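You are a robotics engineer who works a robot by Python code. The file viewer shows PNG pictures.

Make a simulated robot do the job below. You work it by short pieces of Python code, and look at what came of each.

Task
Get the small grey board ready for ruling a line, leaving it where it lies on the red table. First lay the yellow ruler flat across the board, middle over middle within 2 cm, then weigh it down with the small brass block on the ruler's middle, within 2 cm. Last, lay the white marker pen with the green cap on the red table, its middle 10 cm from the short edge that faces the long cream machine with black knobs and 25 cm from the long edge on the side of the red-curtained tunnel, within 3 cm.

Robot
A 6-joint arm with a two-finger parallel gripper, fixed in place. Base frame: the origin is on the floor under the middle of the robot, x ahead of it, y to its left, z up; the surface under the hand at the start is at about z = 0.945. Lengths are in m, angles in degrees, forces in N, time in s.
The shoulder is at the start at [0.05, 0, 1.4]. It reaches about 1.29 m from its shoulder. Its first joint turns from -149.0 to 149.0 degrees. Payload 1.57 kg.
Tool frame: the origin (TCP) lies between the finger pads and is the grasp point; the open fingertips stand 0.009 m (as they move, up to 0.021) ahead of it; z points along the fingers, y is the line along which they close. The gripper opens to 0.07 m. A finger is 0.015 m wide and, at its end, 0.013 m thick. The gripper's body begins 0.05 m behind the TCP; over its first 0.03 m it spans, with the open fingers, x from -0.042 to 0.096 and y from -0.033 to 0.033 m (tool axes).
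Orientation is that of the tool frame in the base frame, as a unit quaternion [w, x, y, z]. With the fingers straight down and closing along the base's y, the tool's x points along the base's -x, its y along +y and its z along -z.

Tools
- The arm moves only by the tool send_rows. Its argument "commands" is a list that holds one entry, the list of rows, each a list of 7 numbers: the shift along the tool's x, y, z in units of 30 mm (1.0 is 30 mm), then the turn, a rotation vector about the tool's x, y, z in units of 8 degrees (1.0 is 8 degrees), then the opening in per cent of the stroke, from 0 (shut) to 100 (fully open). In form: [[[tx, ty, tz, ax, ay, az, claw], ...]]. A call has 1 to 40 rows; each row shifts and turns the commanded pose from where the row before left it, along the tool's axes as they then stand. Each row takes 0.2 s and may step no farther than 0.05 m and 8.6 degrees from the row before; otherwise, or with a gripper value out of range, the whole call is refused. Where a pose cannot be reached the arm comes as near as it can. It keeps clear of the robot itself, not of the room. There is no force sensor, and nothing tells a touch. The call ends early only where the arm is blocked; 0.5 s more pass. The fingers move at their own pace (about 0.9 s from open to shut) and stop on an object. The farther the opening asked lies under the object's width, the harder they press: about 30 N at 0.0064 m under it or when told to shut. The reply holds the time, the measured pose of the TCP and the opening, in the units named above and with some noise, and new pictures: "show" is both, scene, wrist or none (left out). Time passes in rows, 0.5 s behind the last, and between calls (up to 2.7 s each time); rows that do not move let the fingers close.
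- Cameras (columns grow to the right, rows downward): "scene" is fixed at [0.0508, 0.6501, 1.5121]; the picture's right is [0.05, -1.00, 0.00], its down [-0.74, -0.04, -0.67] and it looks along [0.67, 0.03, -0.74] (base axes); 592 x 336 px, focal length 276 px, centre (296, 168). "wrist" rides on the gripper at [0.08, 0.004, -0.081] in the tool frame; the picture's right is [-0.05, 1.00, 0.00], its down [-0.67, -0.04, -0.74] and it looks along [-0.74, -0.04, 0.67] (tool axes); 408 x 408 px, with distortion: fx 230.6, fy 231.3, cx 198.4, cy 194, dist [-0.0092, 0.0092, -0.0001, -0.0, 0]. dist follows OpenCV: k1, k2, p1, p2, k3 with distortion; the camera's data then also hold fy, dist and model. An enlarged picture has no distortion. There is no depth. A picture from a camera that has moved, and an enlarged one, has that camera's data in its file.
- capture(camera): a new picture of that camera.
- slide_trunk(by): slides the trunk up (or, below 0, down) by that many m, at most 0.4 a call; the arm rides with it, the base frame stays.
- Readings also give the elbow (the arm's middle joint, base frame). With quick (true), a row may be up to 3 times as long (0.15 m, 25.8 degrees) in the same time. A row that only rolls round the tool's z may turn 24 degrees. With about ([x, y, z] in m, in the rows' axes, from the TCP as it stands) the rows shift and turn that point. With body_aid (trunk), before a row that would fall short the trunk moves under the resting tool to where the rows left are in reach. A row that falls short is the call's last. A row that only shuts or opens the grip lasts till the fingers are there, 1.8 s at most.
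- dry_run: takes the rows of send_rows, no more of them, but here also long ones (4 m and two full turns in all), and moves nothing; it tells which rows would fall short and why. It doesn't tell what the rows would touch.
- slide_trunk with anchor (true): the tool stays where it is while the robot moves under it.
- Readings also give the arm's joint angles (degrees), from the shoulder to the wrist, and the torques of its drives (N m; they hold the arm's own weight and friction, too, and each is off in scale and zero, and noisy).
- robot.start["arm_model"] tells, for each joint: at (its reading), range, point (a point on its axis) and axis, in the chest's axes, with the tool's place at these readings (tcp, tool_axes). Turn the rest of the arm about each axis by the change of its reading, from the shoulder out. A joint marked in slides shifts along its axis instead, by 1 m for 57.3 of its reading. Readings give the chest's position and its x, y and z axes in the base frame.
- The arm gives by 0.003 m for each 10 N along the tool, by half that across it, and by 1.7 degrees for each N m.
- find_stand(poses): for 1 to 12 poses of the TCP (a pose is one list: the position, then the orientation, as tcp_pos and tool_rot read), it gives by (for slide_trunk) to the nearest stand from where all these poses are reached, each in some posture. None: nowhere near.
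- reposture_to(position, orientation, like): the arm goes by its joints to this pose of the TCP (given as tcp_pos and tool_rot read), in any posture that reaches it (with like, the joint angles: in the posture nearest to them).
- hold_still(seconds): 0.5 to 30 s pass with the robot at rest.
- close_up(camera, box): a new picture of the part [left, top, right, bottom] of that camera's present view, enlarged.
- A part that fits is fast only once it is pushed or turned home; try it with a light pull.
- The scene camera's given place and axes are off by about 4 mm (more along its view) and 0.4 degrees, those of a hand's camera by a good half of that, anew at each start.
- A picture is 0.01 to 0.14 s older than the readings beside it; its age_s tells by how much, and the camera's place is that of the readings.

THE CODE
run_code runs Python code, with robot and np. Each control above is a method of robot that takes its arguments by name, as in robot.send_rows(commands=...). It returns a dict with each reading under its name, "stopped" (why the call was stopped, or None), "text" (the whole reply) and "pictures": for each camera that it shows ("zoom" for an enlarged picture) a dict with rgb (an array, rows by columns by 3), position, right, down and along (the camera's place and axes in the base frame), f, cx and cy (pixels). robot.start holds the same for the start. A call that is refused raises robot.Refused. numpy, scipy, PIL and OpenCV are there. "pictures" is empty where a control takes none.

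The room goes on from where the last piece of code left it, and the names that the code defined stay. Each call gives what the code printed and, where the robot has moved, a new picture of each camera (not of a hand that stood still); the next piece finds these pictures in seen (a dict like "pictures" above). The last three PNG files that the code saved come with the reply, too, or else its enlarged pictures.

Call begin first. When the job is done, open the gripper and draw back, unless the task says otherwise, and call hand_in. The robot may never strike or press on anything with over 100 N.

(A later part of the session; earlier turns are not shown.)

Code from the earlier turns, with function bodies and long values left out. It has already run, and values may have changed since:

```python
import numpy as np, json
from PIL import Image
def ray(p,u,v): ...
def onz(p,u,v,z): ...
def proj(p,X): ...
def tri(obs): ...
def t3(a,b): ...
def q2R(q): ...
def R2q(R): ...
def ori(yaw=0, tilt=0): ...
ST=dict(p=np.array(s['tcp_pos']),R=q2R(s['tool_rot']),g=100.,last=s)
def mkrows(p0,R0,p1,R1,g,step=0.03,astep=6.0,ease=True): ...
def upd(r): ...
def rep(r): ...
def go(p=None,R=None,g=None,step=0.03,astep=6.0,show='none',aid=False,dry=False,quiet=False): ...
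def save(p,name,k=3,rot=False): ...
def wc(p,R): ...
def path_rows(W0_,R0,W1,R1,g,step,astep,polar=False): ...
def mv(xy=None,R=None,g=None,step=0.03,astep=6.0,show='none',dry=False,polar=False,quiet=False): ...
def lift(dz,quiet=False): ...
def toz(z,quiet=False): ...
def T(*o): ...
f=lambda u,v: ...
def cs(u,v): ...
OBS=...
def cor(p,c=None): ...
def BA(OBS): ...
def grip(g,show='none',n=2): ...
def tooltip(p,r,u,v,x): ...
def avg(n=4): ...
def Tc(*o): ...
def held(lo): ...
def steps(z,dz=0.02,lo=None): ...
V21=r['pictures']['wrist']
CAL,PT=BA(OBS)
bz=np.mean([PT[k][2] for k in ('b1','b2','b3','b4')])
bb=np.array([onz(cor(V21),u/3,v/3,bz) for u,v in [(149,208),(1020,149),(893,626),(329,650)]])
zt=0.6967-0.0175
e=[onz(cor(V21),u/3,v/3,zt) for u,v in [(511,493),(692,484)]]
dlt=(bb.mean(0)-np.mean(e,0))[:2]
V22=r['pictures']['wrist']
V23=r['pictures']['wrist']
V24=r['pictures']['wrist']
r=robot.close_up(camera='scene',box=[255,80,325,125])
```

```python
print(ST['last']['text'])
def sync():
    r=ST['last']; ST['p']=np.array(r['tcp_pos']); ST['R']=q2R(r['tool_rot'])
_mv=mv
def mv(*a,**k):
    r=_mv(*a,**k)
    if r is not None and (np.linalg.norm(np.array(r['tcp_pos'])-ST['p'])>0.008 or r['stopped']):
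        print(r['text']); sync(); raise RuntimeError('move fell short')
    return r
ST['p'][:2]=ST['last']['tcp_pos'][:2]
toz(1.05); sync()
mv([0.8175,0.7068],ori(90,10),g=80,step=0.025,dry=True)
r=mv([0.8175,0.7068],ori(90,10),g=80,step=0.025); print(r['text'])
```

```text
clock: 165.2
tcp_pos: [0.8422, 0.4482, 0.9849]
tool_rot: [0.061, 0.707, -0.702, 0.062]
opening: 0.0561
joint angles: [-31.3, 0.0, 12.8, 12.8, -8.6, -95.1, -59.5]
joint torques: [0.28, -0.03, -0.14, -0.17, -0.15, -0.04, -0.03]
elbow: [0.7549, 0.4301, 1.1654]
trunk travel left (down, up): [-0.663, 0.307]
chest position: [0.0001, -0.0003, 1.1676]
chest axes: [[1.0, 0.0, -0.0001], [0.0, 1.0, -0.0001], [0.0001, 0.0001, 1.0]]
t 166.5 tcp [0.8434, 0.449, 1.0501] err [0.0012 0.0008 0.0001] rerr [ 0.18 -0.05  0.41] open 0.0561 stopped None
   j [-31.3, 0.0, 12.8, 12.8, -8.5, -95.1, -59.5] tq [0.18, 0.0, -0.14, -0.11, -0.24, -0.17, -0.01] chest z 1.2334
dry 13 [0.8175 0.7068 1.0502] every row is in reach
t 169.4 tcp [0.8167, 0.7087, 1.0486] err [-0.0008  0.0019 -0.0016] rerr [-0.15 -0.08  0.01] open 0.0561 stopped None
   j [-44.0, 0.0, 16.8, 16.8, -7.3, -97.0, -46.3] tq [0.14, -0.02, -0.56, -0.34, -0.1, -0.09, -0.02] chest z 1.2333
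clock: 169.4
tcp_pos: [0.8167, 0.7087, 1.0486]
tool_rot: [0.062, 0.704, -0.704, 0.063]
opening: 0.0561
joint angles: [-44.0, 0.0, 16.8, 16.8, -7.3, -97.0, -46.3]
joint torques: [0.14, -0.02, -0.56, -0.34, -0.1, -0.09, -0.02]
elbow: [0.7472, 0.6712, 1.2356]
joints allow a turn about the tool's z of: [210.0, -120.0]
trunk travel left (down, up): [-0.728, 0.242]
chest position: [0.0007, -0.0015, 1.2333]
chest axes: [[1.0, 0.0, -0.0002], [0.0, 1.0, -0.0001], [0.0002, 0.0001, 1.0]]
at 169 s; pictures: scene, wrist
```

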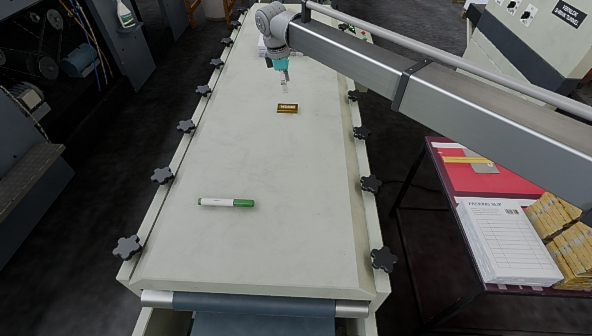

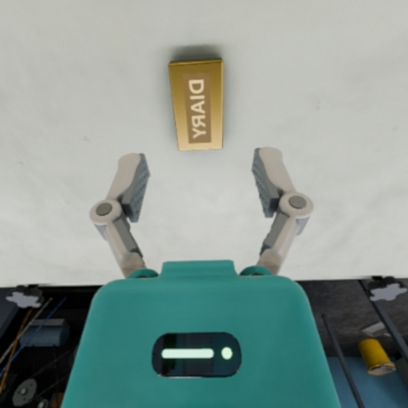

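```python
toz(0.985)
r=robot.capture(camera='wrist'); V24=r['pictures']['wrist']; save(V24,'a.png')
r=robot.close_up(camera='scene',box=[255,80,325,125]); save(r['pictures']['zoom'],'c.png',2)
```

```text
t 170.7 tcp [0.8161, 0.7077, 0.9846] err [-0.0014  0.0009 -0.0004] rerr [-0.15 -0.08  0.01] open 0.0561 stopped None
   j [-44.0, 0.0, 16.8, 16.7, -7.3, -97.0, -46.4] tq [-0.2, -0.01, 0.13, -0.16, -0.15, -0.13, 0.0] chest z 1.1681
at 171 s; pictures: scene, wrist, a.png, c.png
```

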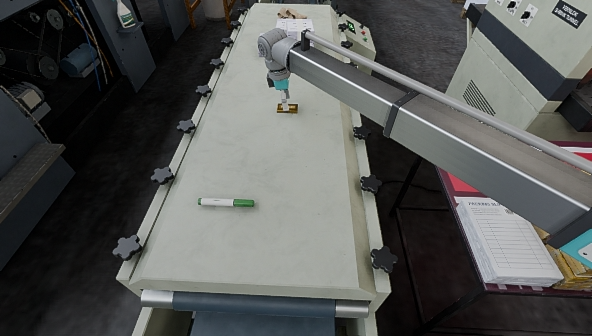

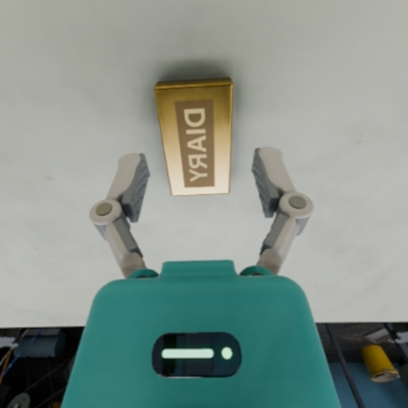

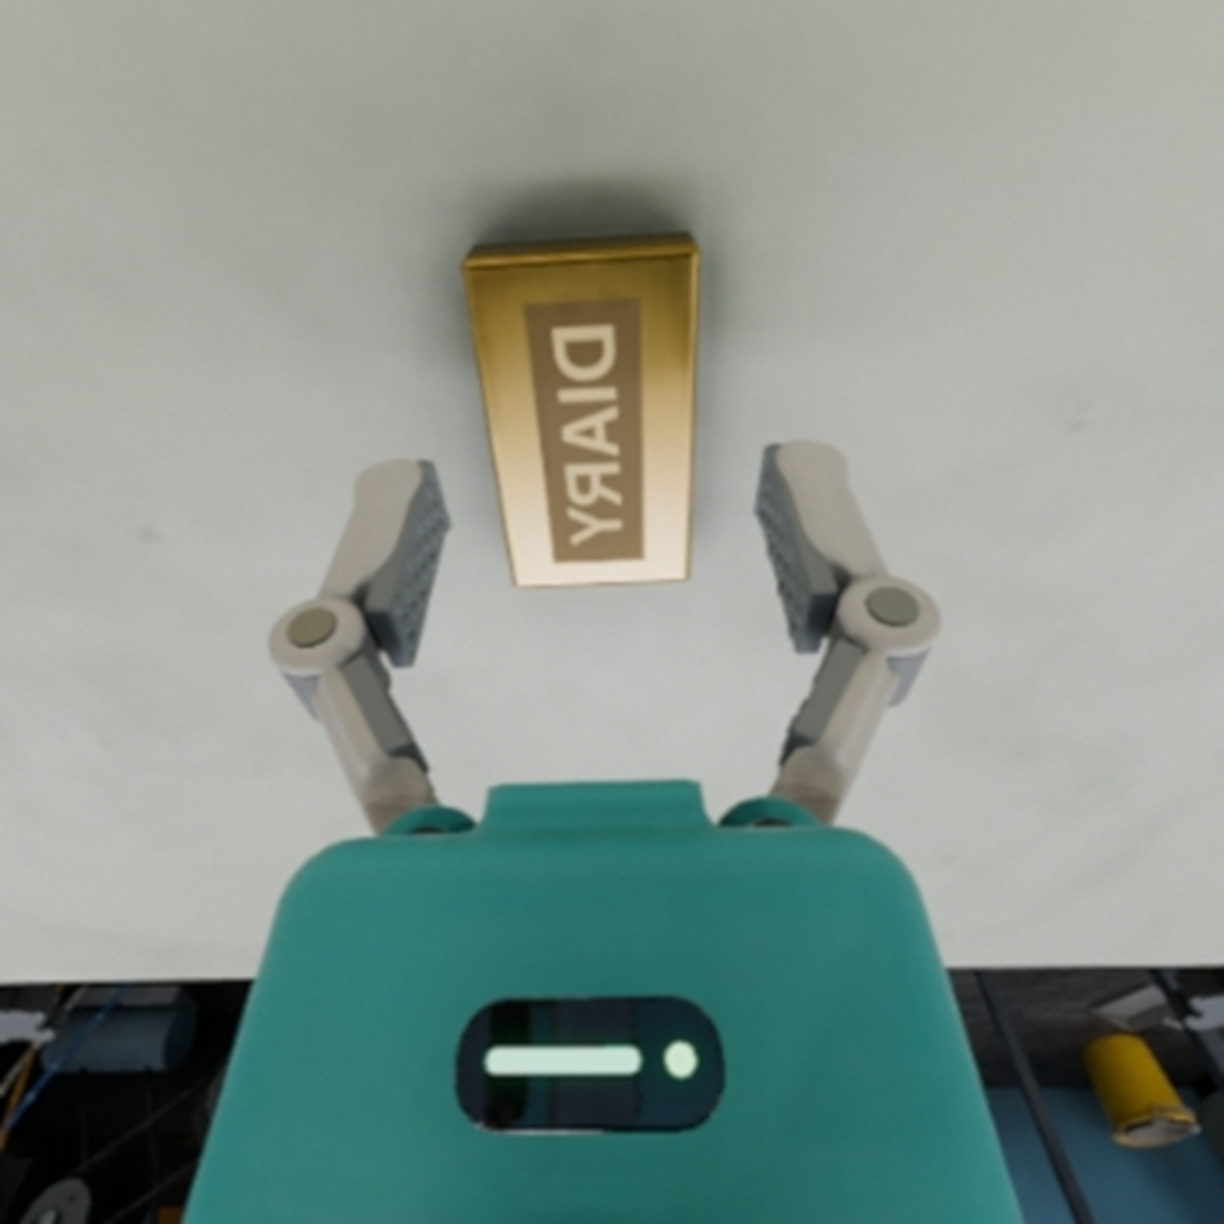

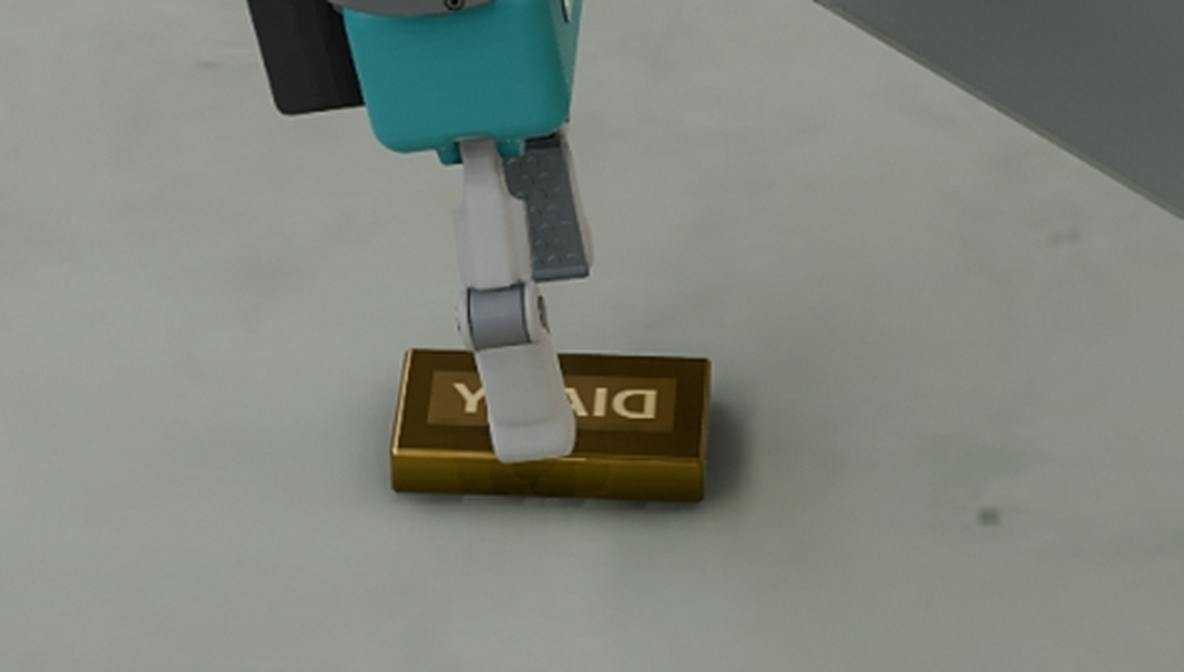

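```python
r=ST['last']
bb=np.array([onz(cor(V24),u/3,v/3,0.956) for u,v in [(461,266),(700,251),(690,580),(513,587)]]); print(bb,bb.mean(0),bb.mean(0)-r['tcp_pos'])
dlt=(bb.mean(0)-r['tcp_pos'])[:2]+[0.0005,0.002]; print(dlt)
mv(ST['p'][:2]+dlt,g=72)
toz(0.9665)
r=grip(0,'wrist',n=3); A=r['pictures']['wrist']
box=[262,92,312,120]
Z0=robot.close_up(camera='scene',box=box)['pictures']['zoom']
toz(0.973)
Z1=robot.close_up(camera='scene',box=box)['pictures']['zoom']
B=robot.capture(camera='wrist')['pictures']['wrist']
rep(upd(robot.hold_still(seconds=10)))
Z2=robot.close_up(camera='scene',box=box)['pictures']['zoom']
C=robot.capture(camera='wrist')['pictures']['wrist']
Image.fromarray(np.vstack([z['rgb'] for z in (Z0,Z1,Z2)])).save('a.png')
Image.fromarray(np.hstack([z['rgb'][:280,120:290] for z in (A,B,C)])).resize((510*3,840),Image.LANCZOS).save('b.png')
```

```text
[[0.8362 0.6711 0.956 ]
 [0.7965 0.6709 0.956 ]
 [0.7962 0.7394 0.956 ]
 [0.8364 0.7396 0.956 ]] [0.8163 0.7053 0.956 ] [ 0.0002 -0.0024 -0.0286]
[ 0.0007 -0.0004]
t 171.2 tcp [0.8165, 0.7066, 0.9853] err [-0.0017  0.0002  0.0003] rerr [-0.07 -0.    0.  ] open 0.05 stopped None
   j [-44.0, 0.0, 16.8, 16.7, -7.3, -96.9, -46.4] tq [0.12, -0.03, -0.27, 0.16, -0.15, -0.14, -0.02] chest z 1.1681
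t 172.2 tcp [0.8171, 0.7069, 0.9663] err [-0.0011  0.0005 -0.0002] rerr [-0.15 -0.08  0.01] open 0.05 stopped None
   j [-44.0, 0.0, 16.8, 16.7, -7.3, -97.0, -46.4] tq [-0.22, -0.04, 0.06, -0.18, -0.16, -0.15, 0.0] chest z 1.1499
t 173.3 tcp [0.8172, 0.707, 0.9664] err [-0.001   0.0006 -0.0001] rerr [-0.15 -0.08  0.01] open 0.04 stopped None
   j [-44.0, 0.0, 16.8, 16.7, -7.3, -97.0, -46.4] tq [0.12, -0.01, 0.18, 0.55, -0.15, -0.08, 0.01] chest z 1.15
t 174.0 tcp [0.8183, 0.7059, 0.9734] err [ 0.0001 -0.0005  0.0004] rerr [-0.15 -0.08  0.01] open 0.04 stopped None
   j [-43.9, 0.0, 16.8, 16.7, -7.3, -96.9, -46.5] tq [0.32, -0.03, -0.24, -0.18, -0.21, -0.17, -0.03] chest z 1.1559
t 184.0 tcp [0.8184, 0.7059, 0.973] err [ 0.0002 -0.0005  0.    ] rerr [-0.15 -0.08  0.01] open 0.04 stopped None
   j [-43.9, 0.0, 16.8, 16.7, -7.3, -97.0, -46.5] tq [0.0, -0.03, -0.29, 0.01, -0.26, -0.24, 0.0] chest z 1.1556
at 184 s; pictures: scene, wrist, a.png, b.png
```

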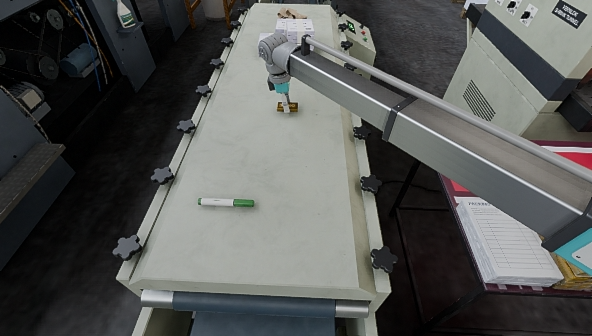

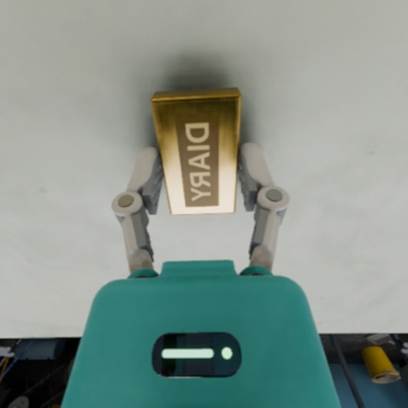

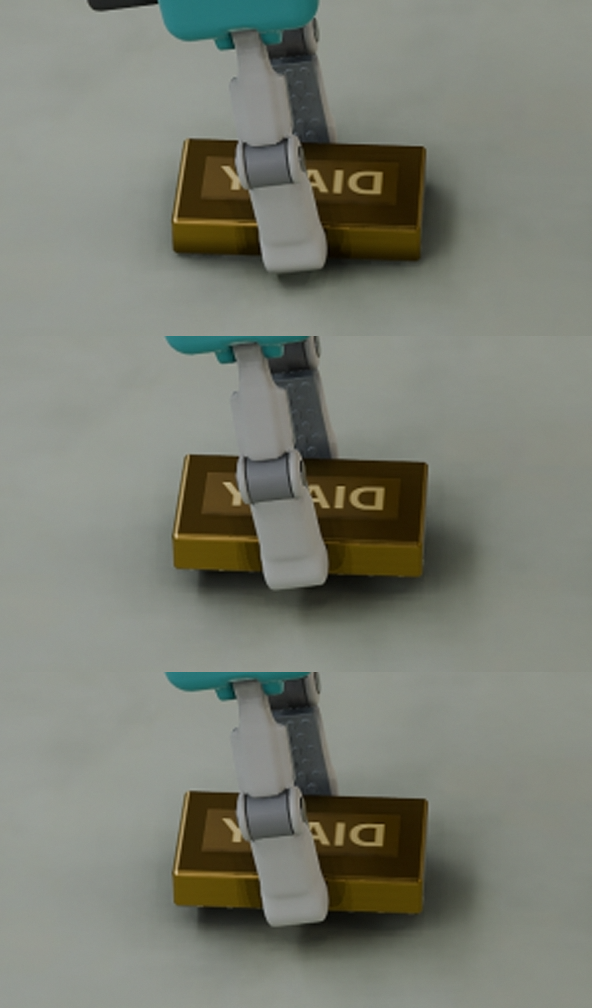

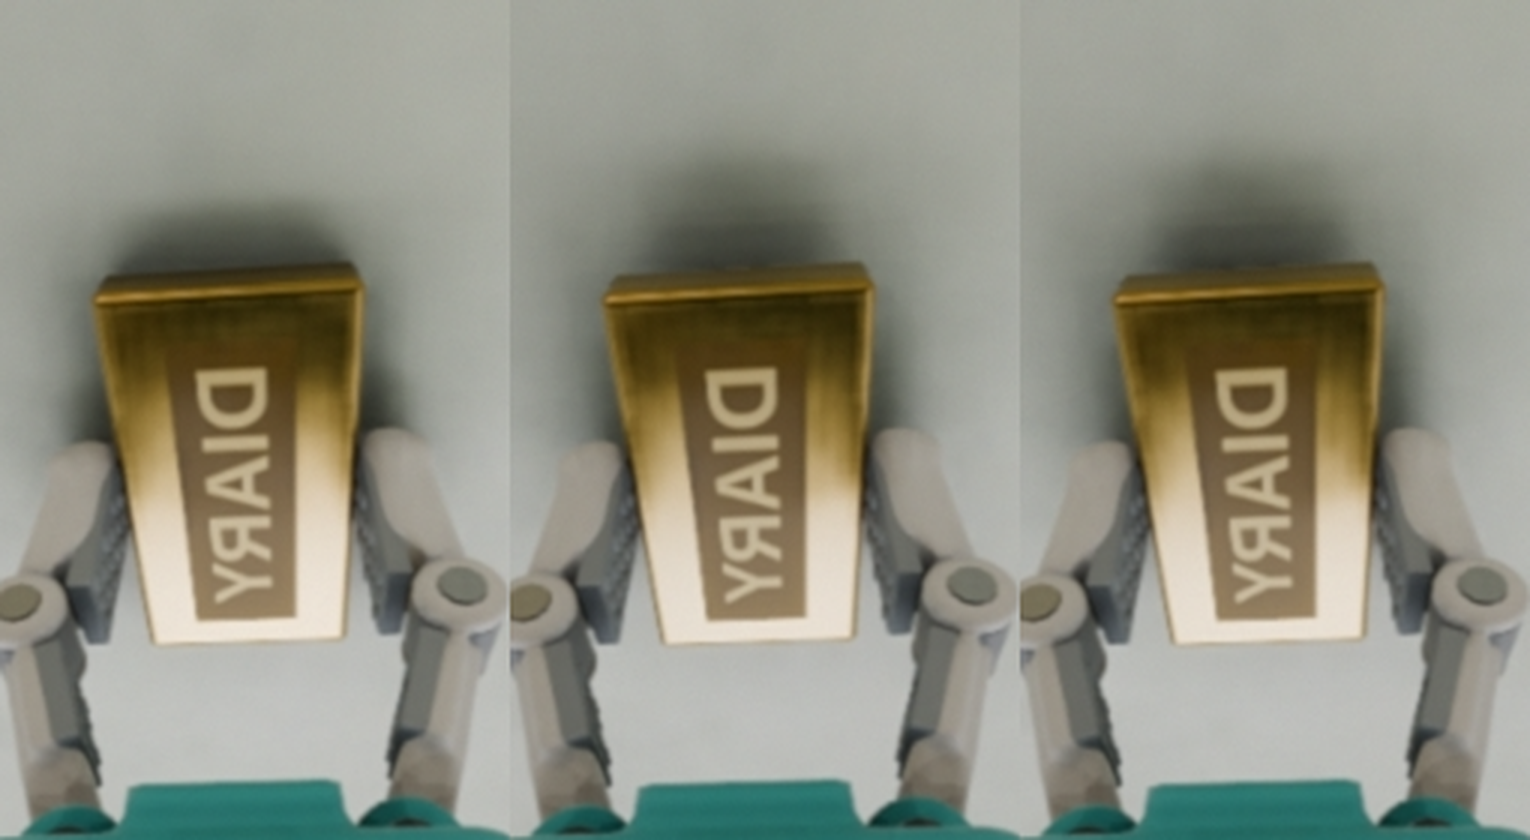

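```python
steps(1.025,0.015,0.036)
mv([0.80,0.62],step=0.012); held(0.036)
r=mv([0.888,-0.07],ori(91.7,10),step=0.018,show='wrist'); held(0.036)
steps(0.76,0.03,0.036)
mv([0.888,-0.1045],step=0.008); held(0.036)
steps(0.705,0.02,0.036)
r=robot.capture(camera='wrist'); V25=r['pictures']['wrist']; save(V25,'a.png')
r=robot.close_up(camera='scene',box=[435,130,535,190]); save(r['pictures']['zoom'],'c.png',2)
```

```text
t 187.5 tcp [0.8171, 0.7068, 1.0242] err [-0.0011  0.0004 -0.0008] rerr [-0.15 -0.08  0.01] open 0.04 stopped None
   j [-44.0, 0.0, 16.8, 16.7, -7.3, -97.0, -46.4] tq [-0.15, -0.03, 0.06, -0.01, -0.25, -0.3, 0.0] chest z 1.2086
t 189.7 tcp [0.8007, 0.6214, 1.0255] err [0.0007 0.0014 0.0005] rerr [-0.15 -0.08  0.01] open 0.04 stopped None
   j [-41.0, 0.0, 14.8, 14.7, -7.6, -96.6, -49.3] tq [-0.2, -0.02, 0.33, 0.29, -0.3, -0.26, 0.0] chest z 1.2086
t 198.2 tcp [0.8826, -0.0219, 1.0251] err [-0.0054  0.0481  0.0001] rerr [-0.14  0.04 -0.32] open 0.04 stopped None
   j [-0.8, 0.0, 10.1, 10.0, -10.2, -90.0, -90.5] tq [-0.53, -0.03, -0.28, 0.18, -0.28, 0.06, -0.01] chest z 1.2086
clock: 198.2
tcp_pos: [0.8826, -0.0219, 1.0251]
tool_rot: [0.062, 0.713, -0.696, 0.063]
opening: 0.04
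joint angles: [-0.8, 0.0, 10.1, 10.0, -10.2, -90.0, -90.5]
joint torques: [-0.53, -0.03, -0.28, 0.18, -0.28, 0.06, -0.01]
elbow: [0.7809, 0.0084, 1.2054]
joints allow a turn about the tool's z of: [260.0, -80.0]
trunk travel left (down, up): [-0.703, 0.267]
chest position: [0.0, 0.0005, 1.2086]
chest axes: [[1.0, 0.0, -0.0004], [0.0, 1.0, 0.0002], [0.0004, -0.0002, 1.0]]
Traceback (most recent call last):
  File "code36", line 4, in <module>
    r=mv([0.888,-0.07],ori(91.7,10),step=0.018,show='wrist'); held(0.036)
  File "code33", line 9, in mv
    print(r['text']); sync(); raise RuntimeError('move fell short')
                              ^^^^^^^^^^^^^^^^^^^^^^^^^^^^^^^^^^^^^
RuntimeError: move fell short
at 198 s; pictures: scene, wrist
```

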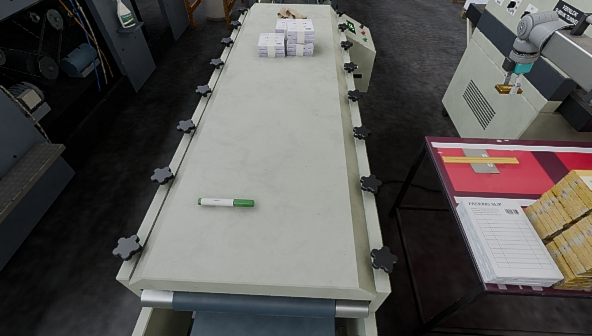

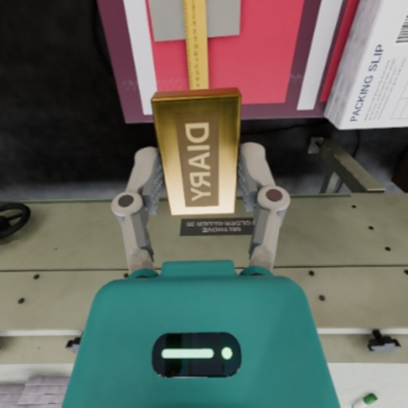

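```python
mv([0.888,-0.07],ori(91.7,10),step=0.012); held(0.036)
steps(0.76,0.03,0.036)
mv([0.888,-0.1045],step=0.008); held(0.036)
steps(0.705,0.02,0.036)
r=robot.capture(camera='wrist'); V25=r['pictures']['wrist']; save(V25,'a.png')
r=robot.close_up(camera='scene',box=[435,130,535,190]); save(r['pictures']['zoom'],'c.png',2)
```

```text
t 199.9 tcp [0.8861, -0.0681, 1.0253] err [-0.0019  0.0019  0.0003] rerr [-0.23 -0.01  0.09] open 0.04 stopped None
   j [2.5, 0.0, 10.2, 10.2, -10.2, -89.4, -94.3] tq [-0.25, -0.02, -0.31, 0.2, -0.41, 0.04, 0.0] chest z 1.2086
t 209.0 tcp [0.8866, -0.0699, 0.7605] err [-0.0014  0.0001  0.0005] rerr [-0.23 -0.01  0.09] open 0.04 stopped None
   j [2.5, 0.0, 10.2, 10.2, -10.2, -89.4, -94.3] tq [0.17, -0.02, -0.13, 0.04, -0.31, 0.01, 0.0] chest z 0.9436
t 210.8 tcp [0.8864, -0.1054, 0.7592] err [-0.0016 -0.0009 -0.0008] rerr [-0.23  0.15  0.08] open 0.04 stopped None
   j [5.0, 0.0, 10.3, 10.2, -10.1, -88.9, -96.6] tq [0.1, 0.0, 0.21, 0.17, -0.28, 0.11, -0.04] chest z 0.9434
t 213.2 tcp [0.8865, -0.1049, 0.7049] err [-0.0015 -0.0004 -0.0001] rerr [-0.23  0.15  0.08] open 0.04 stopped None
   j [4.9, 0.0, 10.3, 10.3, -10.1, -88.9, -96.6] tq [0.15, -0.04, 0.18, -0.25, -0.35, 0.02, 0.0] chest z 0.8876
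at 213 s; pictures: scene, wrist, a.png, c.png
```

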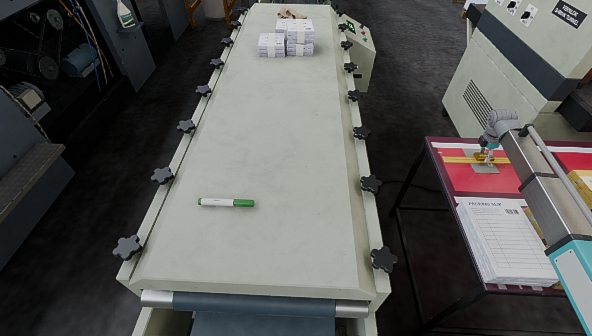

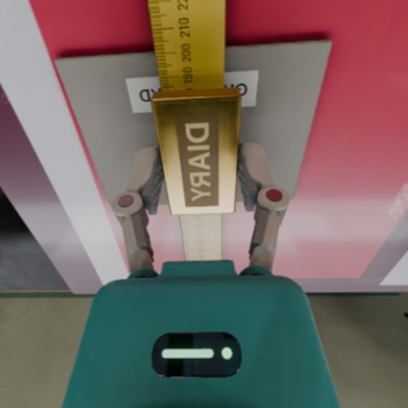

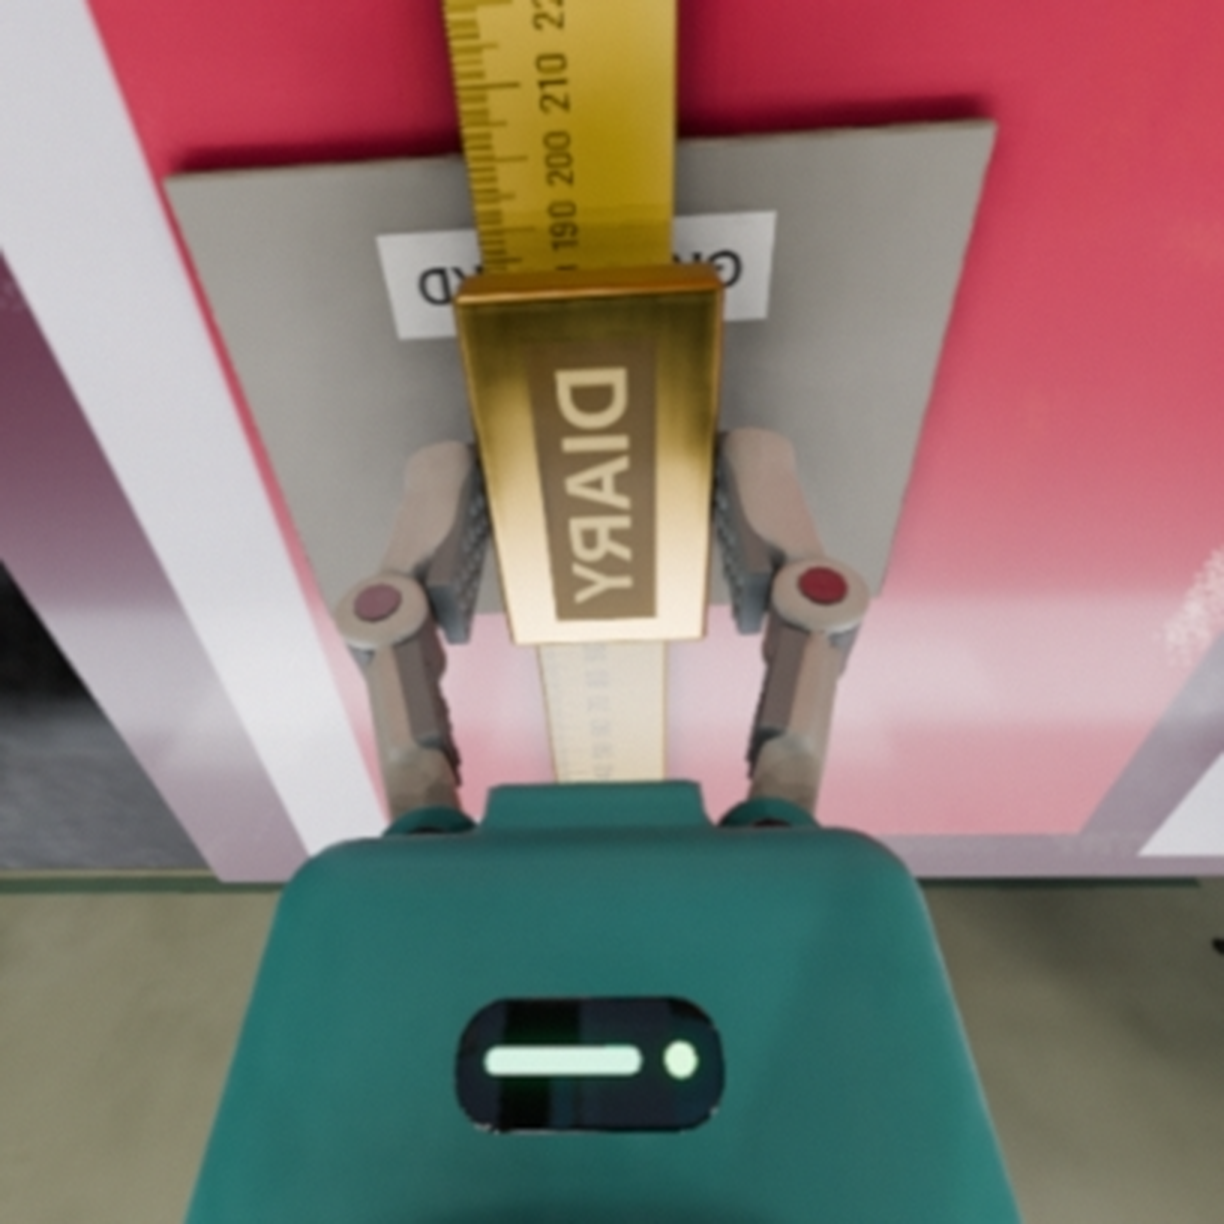

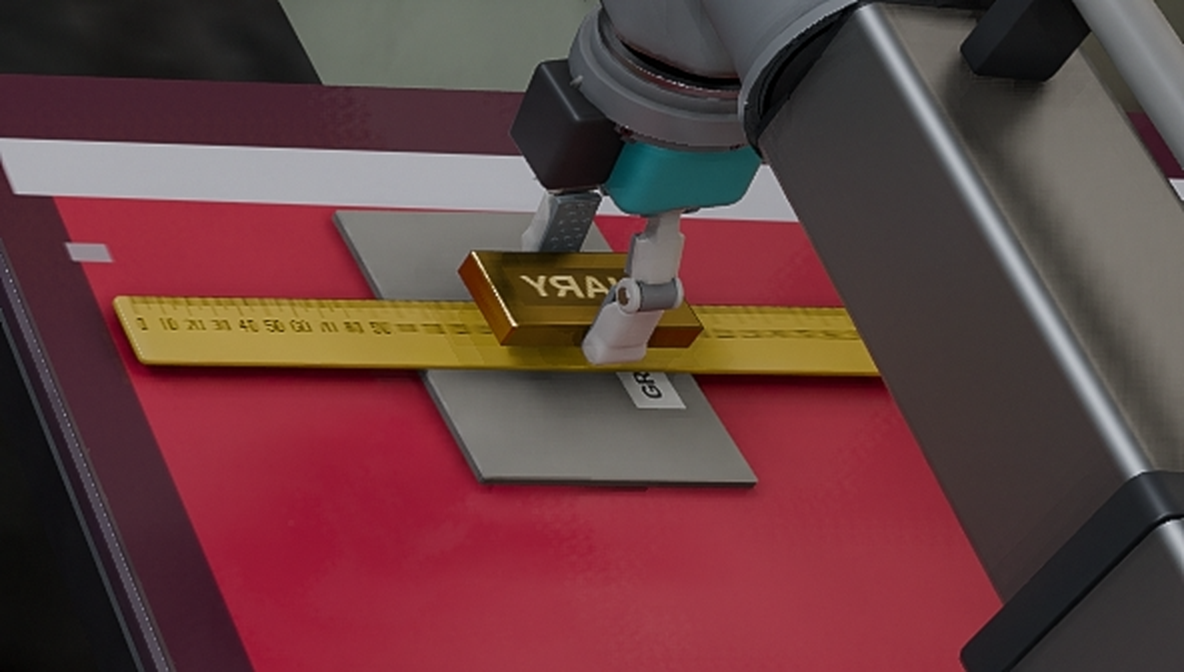

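```python
p=cor(V25); zt=0.7049-0.0105
bk=np.array([onz(p,u/3,v/3,zt) for u,v in [(454,303),(725,288),(706,638),(513,644)]]); print('block',bk.mean(0))
rl=np.array([onz(p,u/3,v/3,0.6675) for u,v in [(442,2),(677,2),(556,778),(665,778),(470,224),(673,214)]]); print(rl)
m190=(rl[4]+rl[5])/2; dr=(rl[2]+rl[3]-rl[0]-rl[1]); dr/=np.linalg.norm(dr); print('dir',np.degrees(np.arctan2(-dr[0],dr[1])))
t200=onz(p,560/3,157/3,0.6675); mid=m190+dr*((t200-m190)@dr+0.050); print('ruler mid',mid)
dlt=(mid-bk.mean(0))[:2]; print(dlt)
mv(ST['p'][:2]+dlt)
for z in (0.693,0.6905,0.6897,0.689,0.6883):
    r=toz(z)
    if r['joint torques'][4]>-0.17: break
r=robot.capture(camera='wrist'); V26=r['pictures']['wrist']; save(V26,'a.png')
r=robot.close_up(camera='scene',box=[455,140,515,176]); save(r['pictures']['zoom'],'c.png',2)
```

```text
block [ 0.8849 -0.108   0.6944]
[[ 0.9068 -0.1757  0.6675]
 [ 0.8726 -0.1748  0.6675]
 [ 0.901   0.0075  0.6675]
 [ 0.8675  0.0078  0.6675]
 [ 0.9066 -0.1465  0.6675]
 [ 0.8719 -0.1473  0.6675]]
dir 1.7081609337447226
ruler mid [ 0.8881 -0.1061  0.6675]
[0.0032 0.002 ]
t 213.6 tcp [0.889, -0.1037, 0.7046] err [-0.0022 -0.0012 -0.0004] rerr [-0.23  0.15  0.08] open 0.04 stopped None
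   j [4.8, 0.0, 10.4, 10.3, -10.2, -89.0, -96.5] tq [-0.46, -0.03, -1.03, -0.72, -0.4, -0.06, 0.04] chest z 0.8881
t 214.3 tcp [0.8899, -0.1034, 0.6927] err [-0.0013 -0.0009 -0.0003] rerr [-0.23  0.15  0.08] open 0.04 stopped None
   j [4.8, 0.0, 10.4, 10.3, -10.1, -89.0, -96.5] tq [0.08, -0.02, 0.06, 0.1, -0.37, -0.01, 0.0] chest z 0.8768
t 214.8 tcp [0.8898, -0.1034, 0.6914] err [-0.0014 -0.0009  0.0009] rerr [-0.23  0.15  0.08] open 0.04 stopped None
   j [4.8, 0.0, 10.4, 10.3, -10.1, -89.0, -96.5] tq [0.13, -0.03, 0.06, 0.12, -0.35, 0.03, 0.0] chest z 0.8744
t 215.5 tcp [0.8897, -0.1035, 0.691] err [-0.0015 -0.001   0.0013] rerr [-0.23 -0.01  0.09] open 0.04 stopped None
   j [4.8, 0.0, 10.4, 10.3, -10.1, -89.0, -96.5] tq [0.12, 0.01, -0.17, 0.05, -0.3, -0.05, 0.0] chest z 0.8739
t 216.2 tcp [0.8899, -0.1042, 0.6886] err [-0.0013 -0.0017 -0.0004] rerr [-0.23 -0.01  0.09] open 0.04 stopped None
   j [4.8, 0.0, 10.4, 10.3, -10.2, -89.0, -96.5] tq [-0.38, -0.04, 0.0, 0.1, -0.42, -0.05, 0.01] chest z 0.8732
t 216.8 tcp [0.8901, -0.1034, 0.6892] err [-0.0011 -0.0009  0.0009] rerr [-0.23 -0.01  0.09] open 0.04 stopped None
   j [4.8, 0.0, 10.4, 10.3, -10.1, -89.0, -96.5] tq [-0.25, -0.02, 0.23, 0.25, -0.37, -0.01, 0.03] chest z 0.8732
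at 217 s; pictures: scene, wrist, a.png, c.png
```

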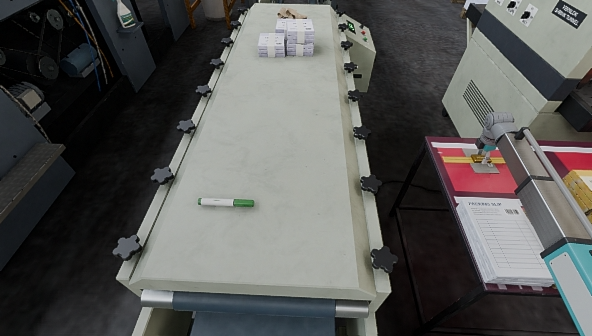

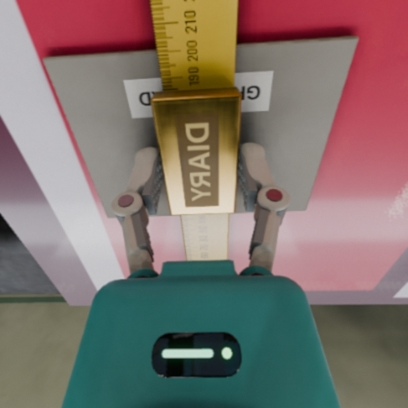

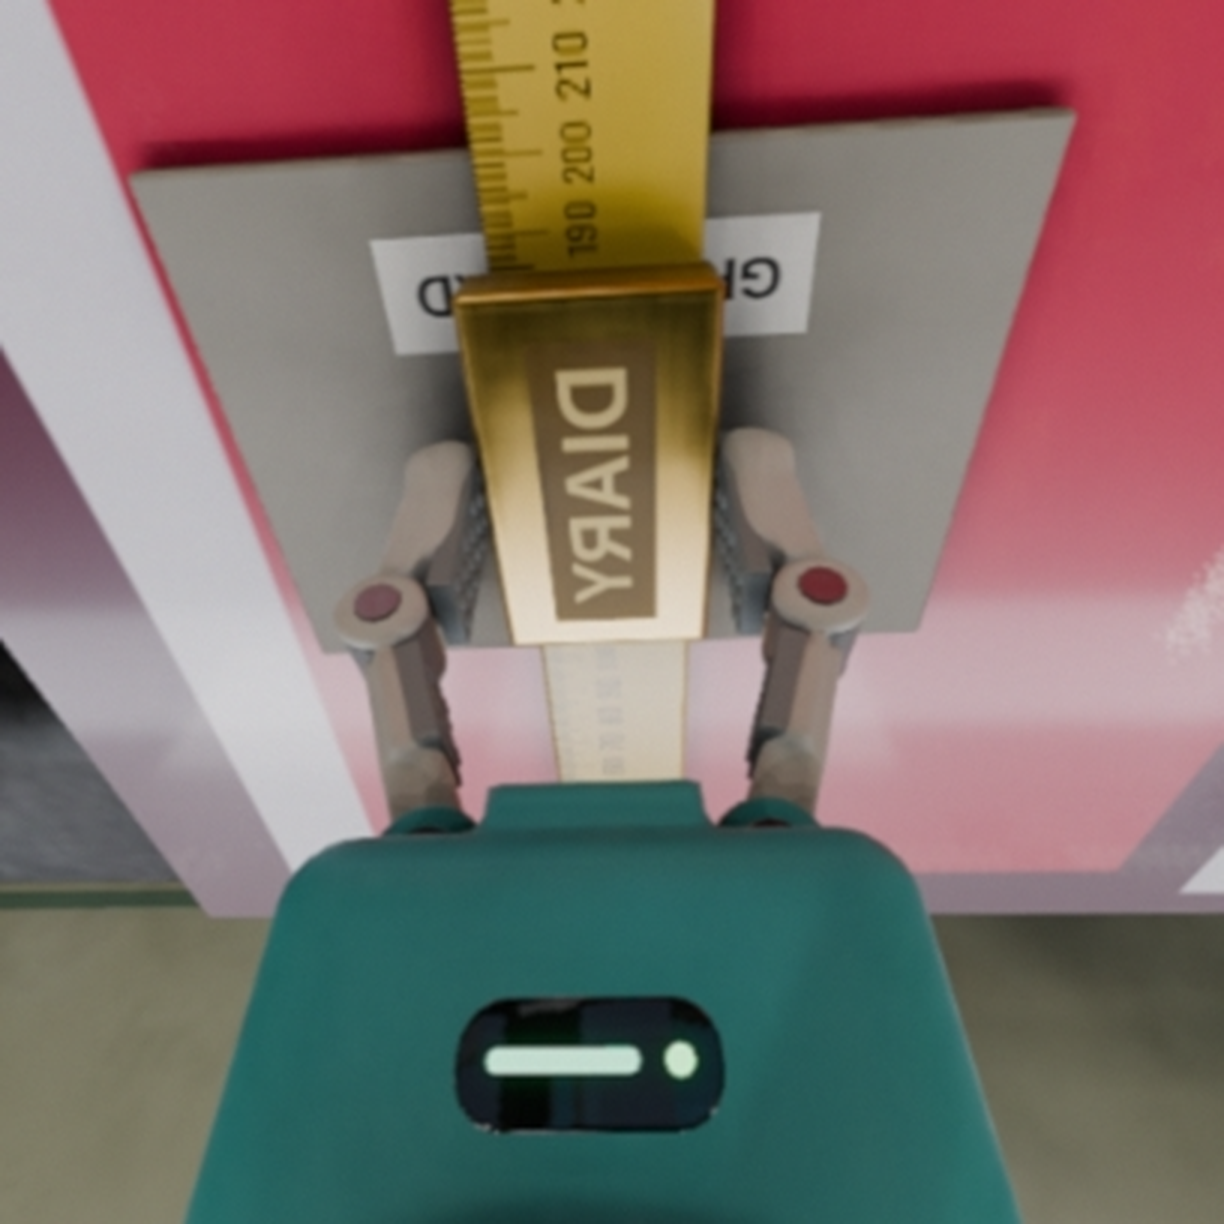

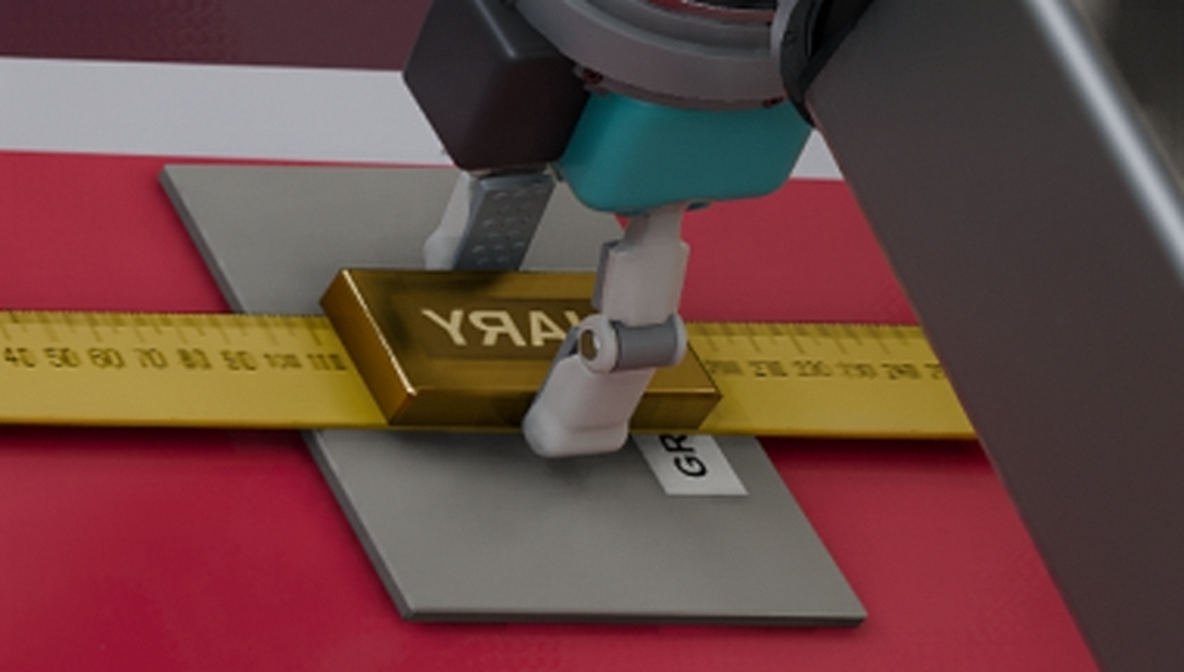

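```python
mv(ST['p'][:2]+[-0.001,0])
for i in range(4):
    r=lift(-0.001)
    if r['joint torques'][4]>-0.22: break
r=robot.close_up(camera='scene',box=[455,140,515,176]); save(r['pictures']['zoom'],'c.png',2)
```

```text
t 217.2 tcp [0.889, -0.1029, 0.6893] err [-0.0012 -0.0004  0.001 ] rerr [-0.14 -0.1   0.02] open 0.04 stopped None
   j [4.8, 0.0, 10.4, 10.3, -10.0, -88.8, -96.4] tq [0.35, -0.01, -1.55, -1.32, -0.27, -0.28, -0.04] chest z 0.8727
t 217.8 tcp [0.8882, -0.1035, 0.6893] err [-0.002 -0.001  0.002] rerr [-0.23 -0.01  0.09] open 0.04 stopped None
   j [4.8, 0.0, 10.4, 10.3, -10.2, -88.9, -96.5] tq [-1.12, -0.03, -3.82, -3.29, 0.28, -0.58, 0.04] chest z 0.8703
at 218 s; pictures: scene, wrist, c.png
```

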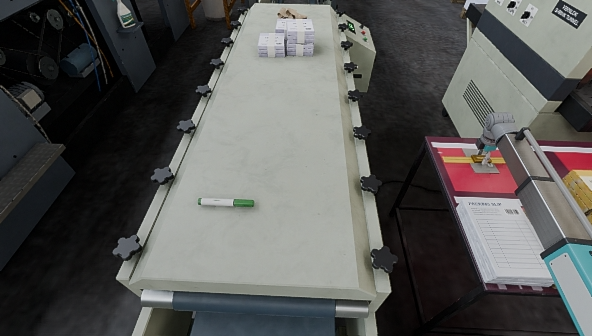

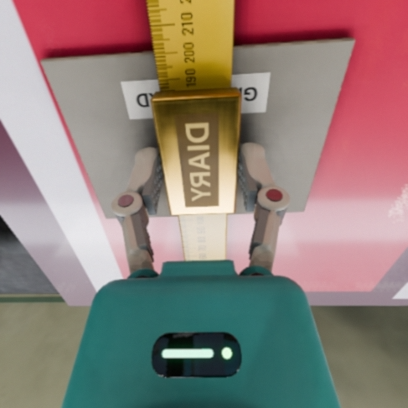

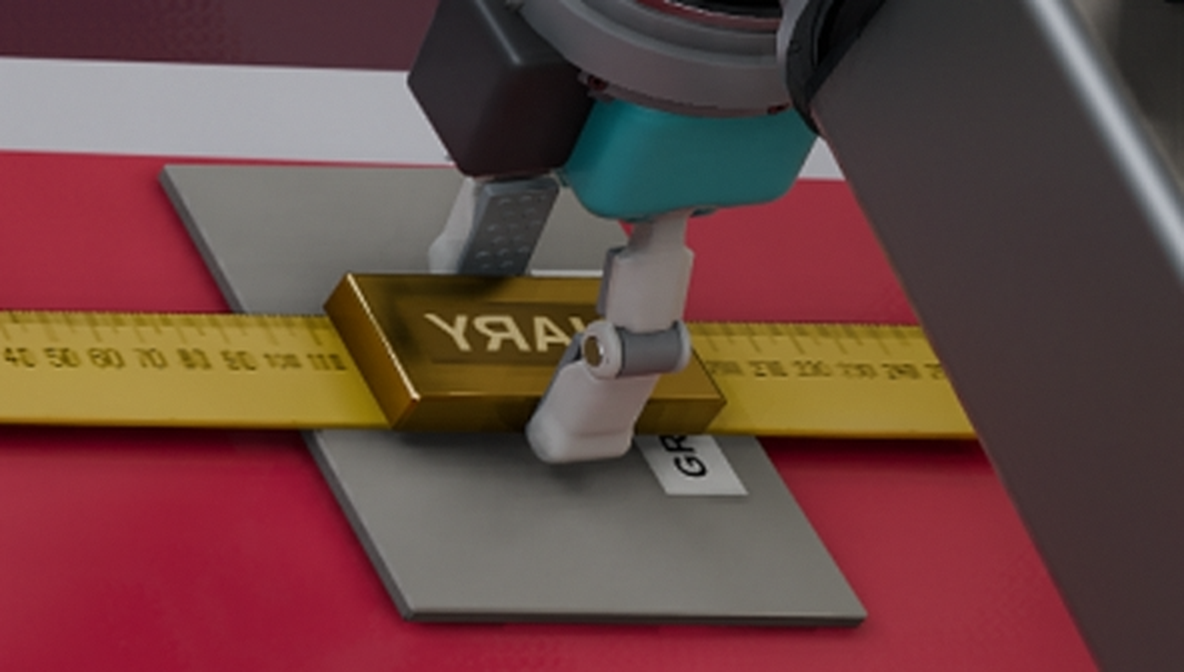

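```python
lift(0.001)
grip(68,n=2); grip(85,n=2)
toz(0.72); toz(0.80)
r=mv([0.888,-0.085],g=100,show='wrist'); V27=r['pictures']['wrist']; save(V27,'a.png')
r=robot.close_up(camera='scene',box=[435,130,555,195]); save(r['pictures']['zoom'],'c.png',2)
```

```text
t 218.3 tcp [0.8882, -0.1034, 0.6893] err [-0.002  -0.0009  0.001 ] rerr [-0.31 -0.09  0.1 ] open 0.04 stopped None
   j [4.8, 0.0, 10.4, 10.3, -10.2, -88.8, -96.4] tq [0.33, -0.02, -1.07, -0.92, -0.09, -0.34, -0.02] chest z 0.8726
t 219.1 tcp [0.8883, -0.104, 0.6886] err [-0.0019 -0.0015  0.0003] rerr [-0.31 -0.09  0.1 ] open 0.0476 stopped None
   j [4.8, 0.0, 10.4, 10.3, -10.2, -88.8, -96.4] tq [-0.18, -0.04, 0.39, 0.12, -0.25, 0.02, 0.0] chest z 0.8713
t 220.1 tcp [0.8885, -0.1039, 0.6886] err [-0.0017 -0.0014  0.0003] rerr [-0.31 -0.09  0.1 ] open 0.0595 stopped None
   j [4.8, 0.0, 10.4, 10.3, -10.2, -88.8, -96.4] tq [0.03, 0.0, 0.09, 0.25, -0.25, 0.04, 0.0] chest z 0.8714
t 221.1 tcp [0.8888, -0.1027, 0.7206] err [-0.0014 -0.0002  0.0006] rerr [-0.31 -0.09  0.1 ] open 0.0595 stopped None
   j [4.8, 0.0, 10.3, 10.3, -10.2, -88.8, -96.4] tq [-0.38, -0.03, 0.12, 0.13, -0.27, 0.02, 0.0] chest z 0.9031
t 222.6 tcp [0.888, -0.1036, 0.7997] err [-0.0022 -0.0011 -0.0003] rerr [-0.31 -0.09  0.1 ] open 0.0595 stopped None
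   j [4.8, 0.0, 10.3, 10.3, -10.2, -88.8, -96.4] tq [-0.24, 0.0, 0.06, 0.13, -0.3, 0.04, 0.0] chest z 0.9831
t 223.4 tcp [0.8871, -0.0859, 0.7991] err [-0.0009 -0.0009 -0.0009] rerr [-0.31 -0.11 -0.06] open 0.0697 stopped None
   j [3.6, 0.0, 10.3, 10.2, -10.2, -89.0, -95.3] tq [-0.16, -0.02, -0.29, -0.18, -0.21, -0.01, 0.01] chest z 0.9831
at 223 s; pictures: scene, wrist, a.png, c.png
```

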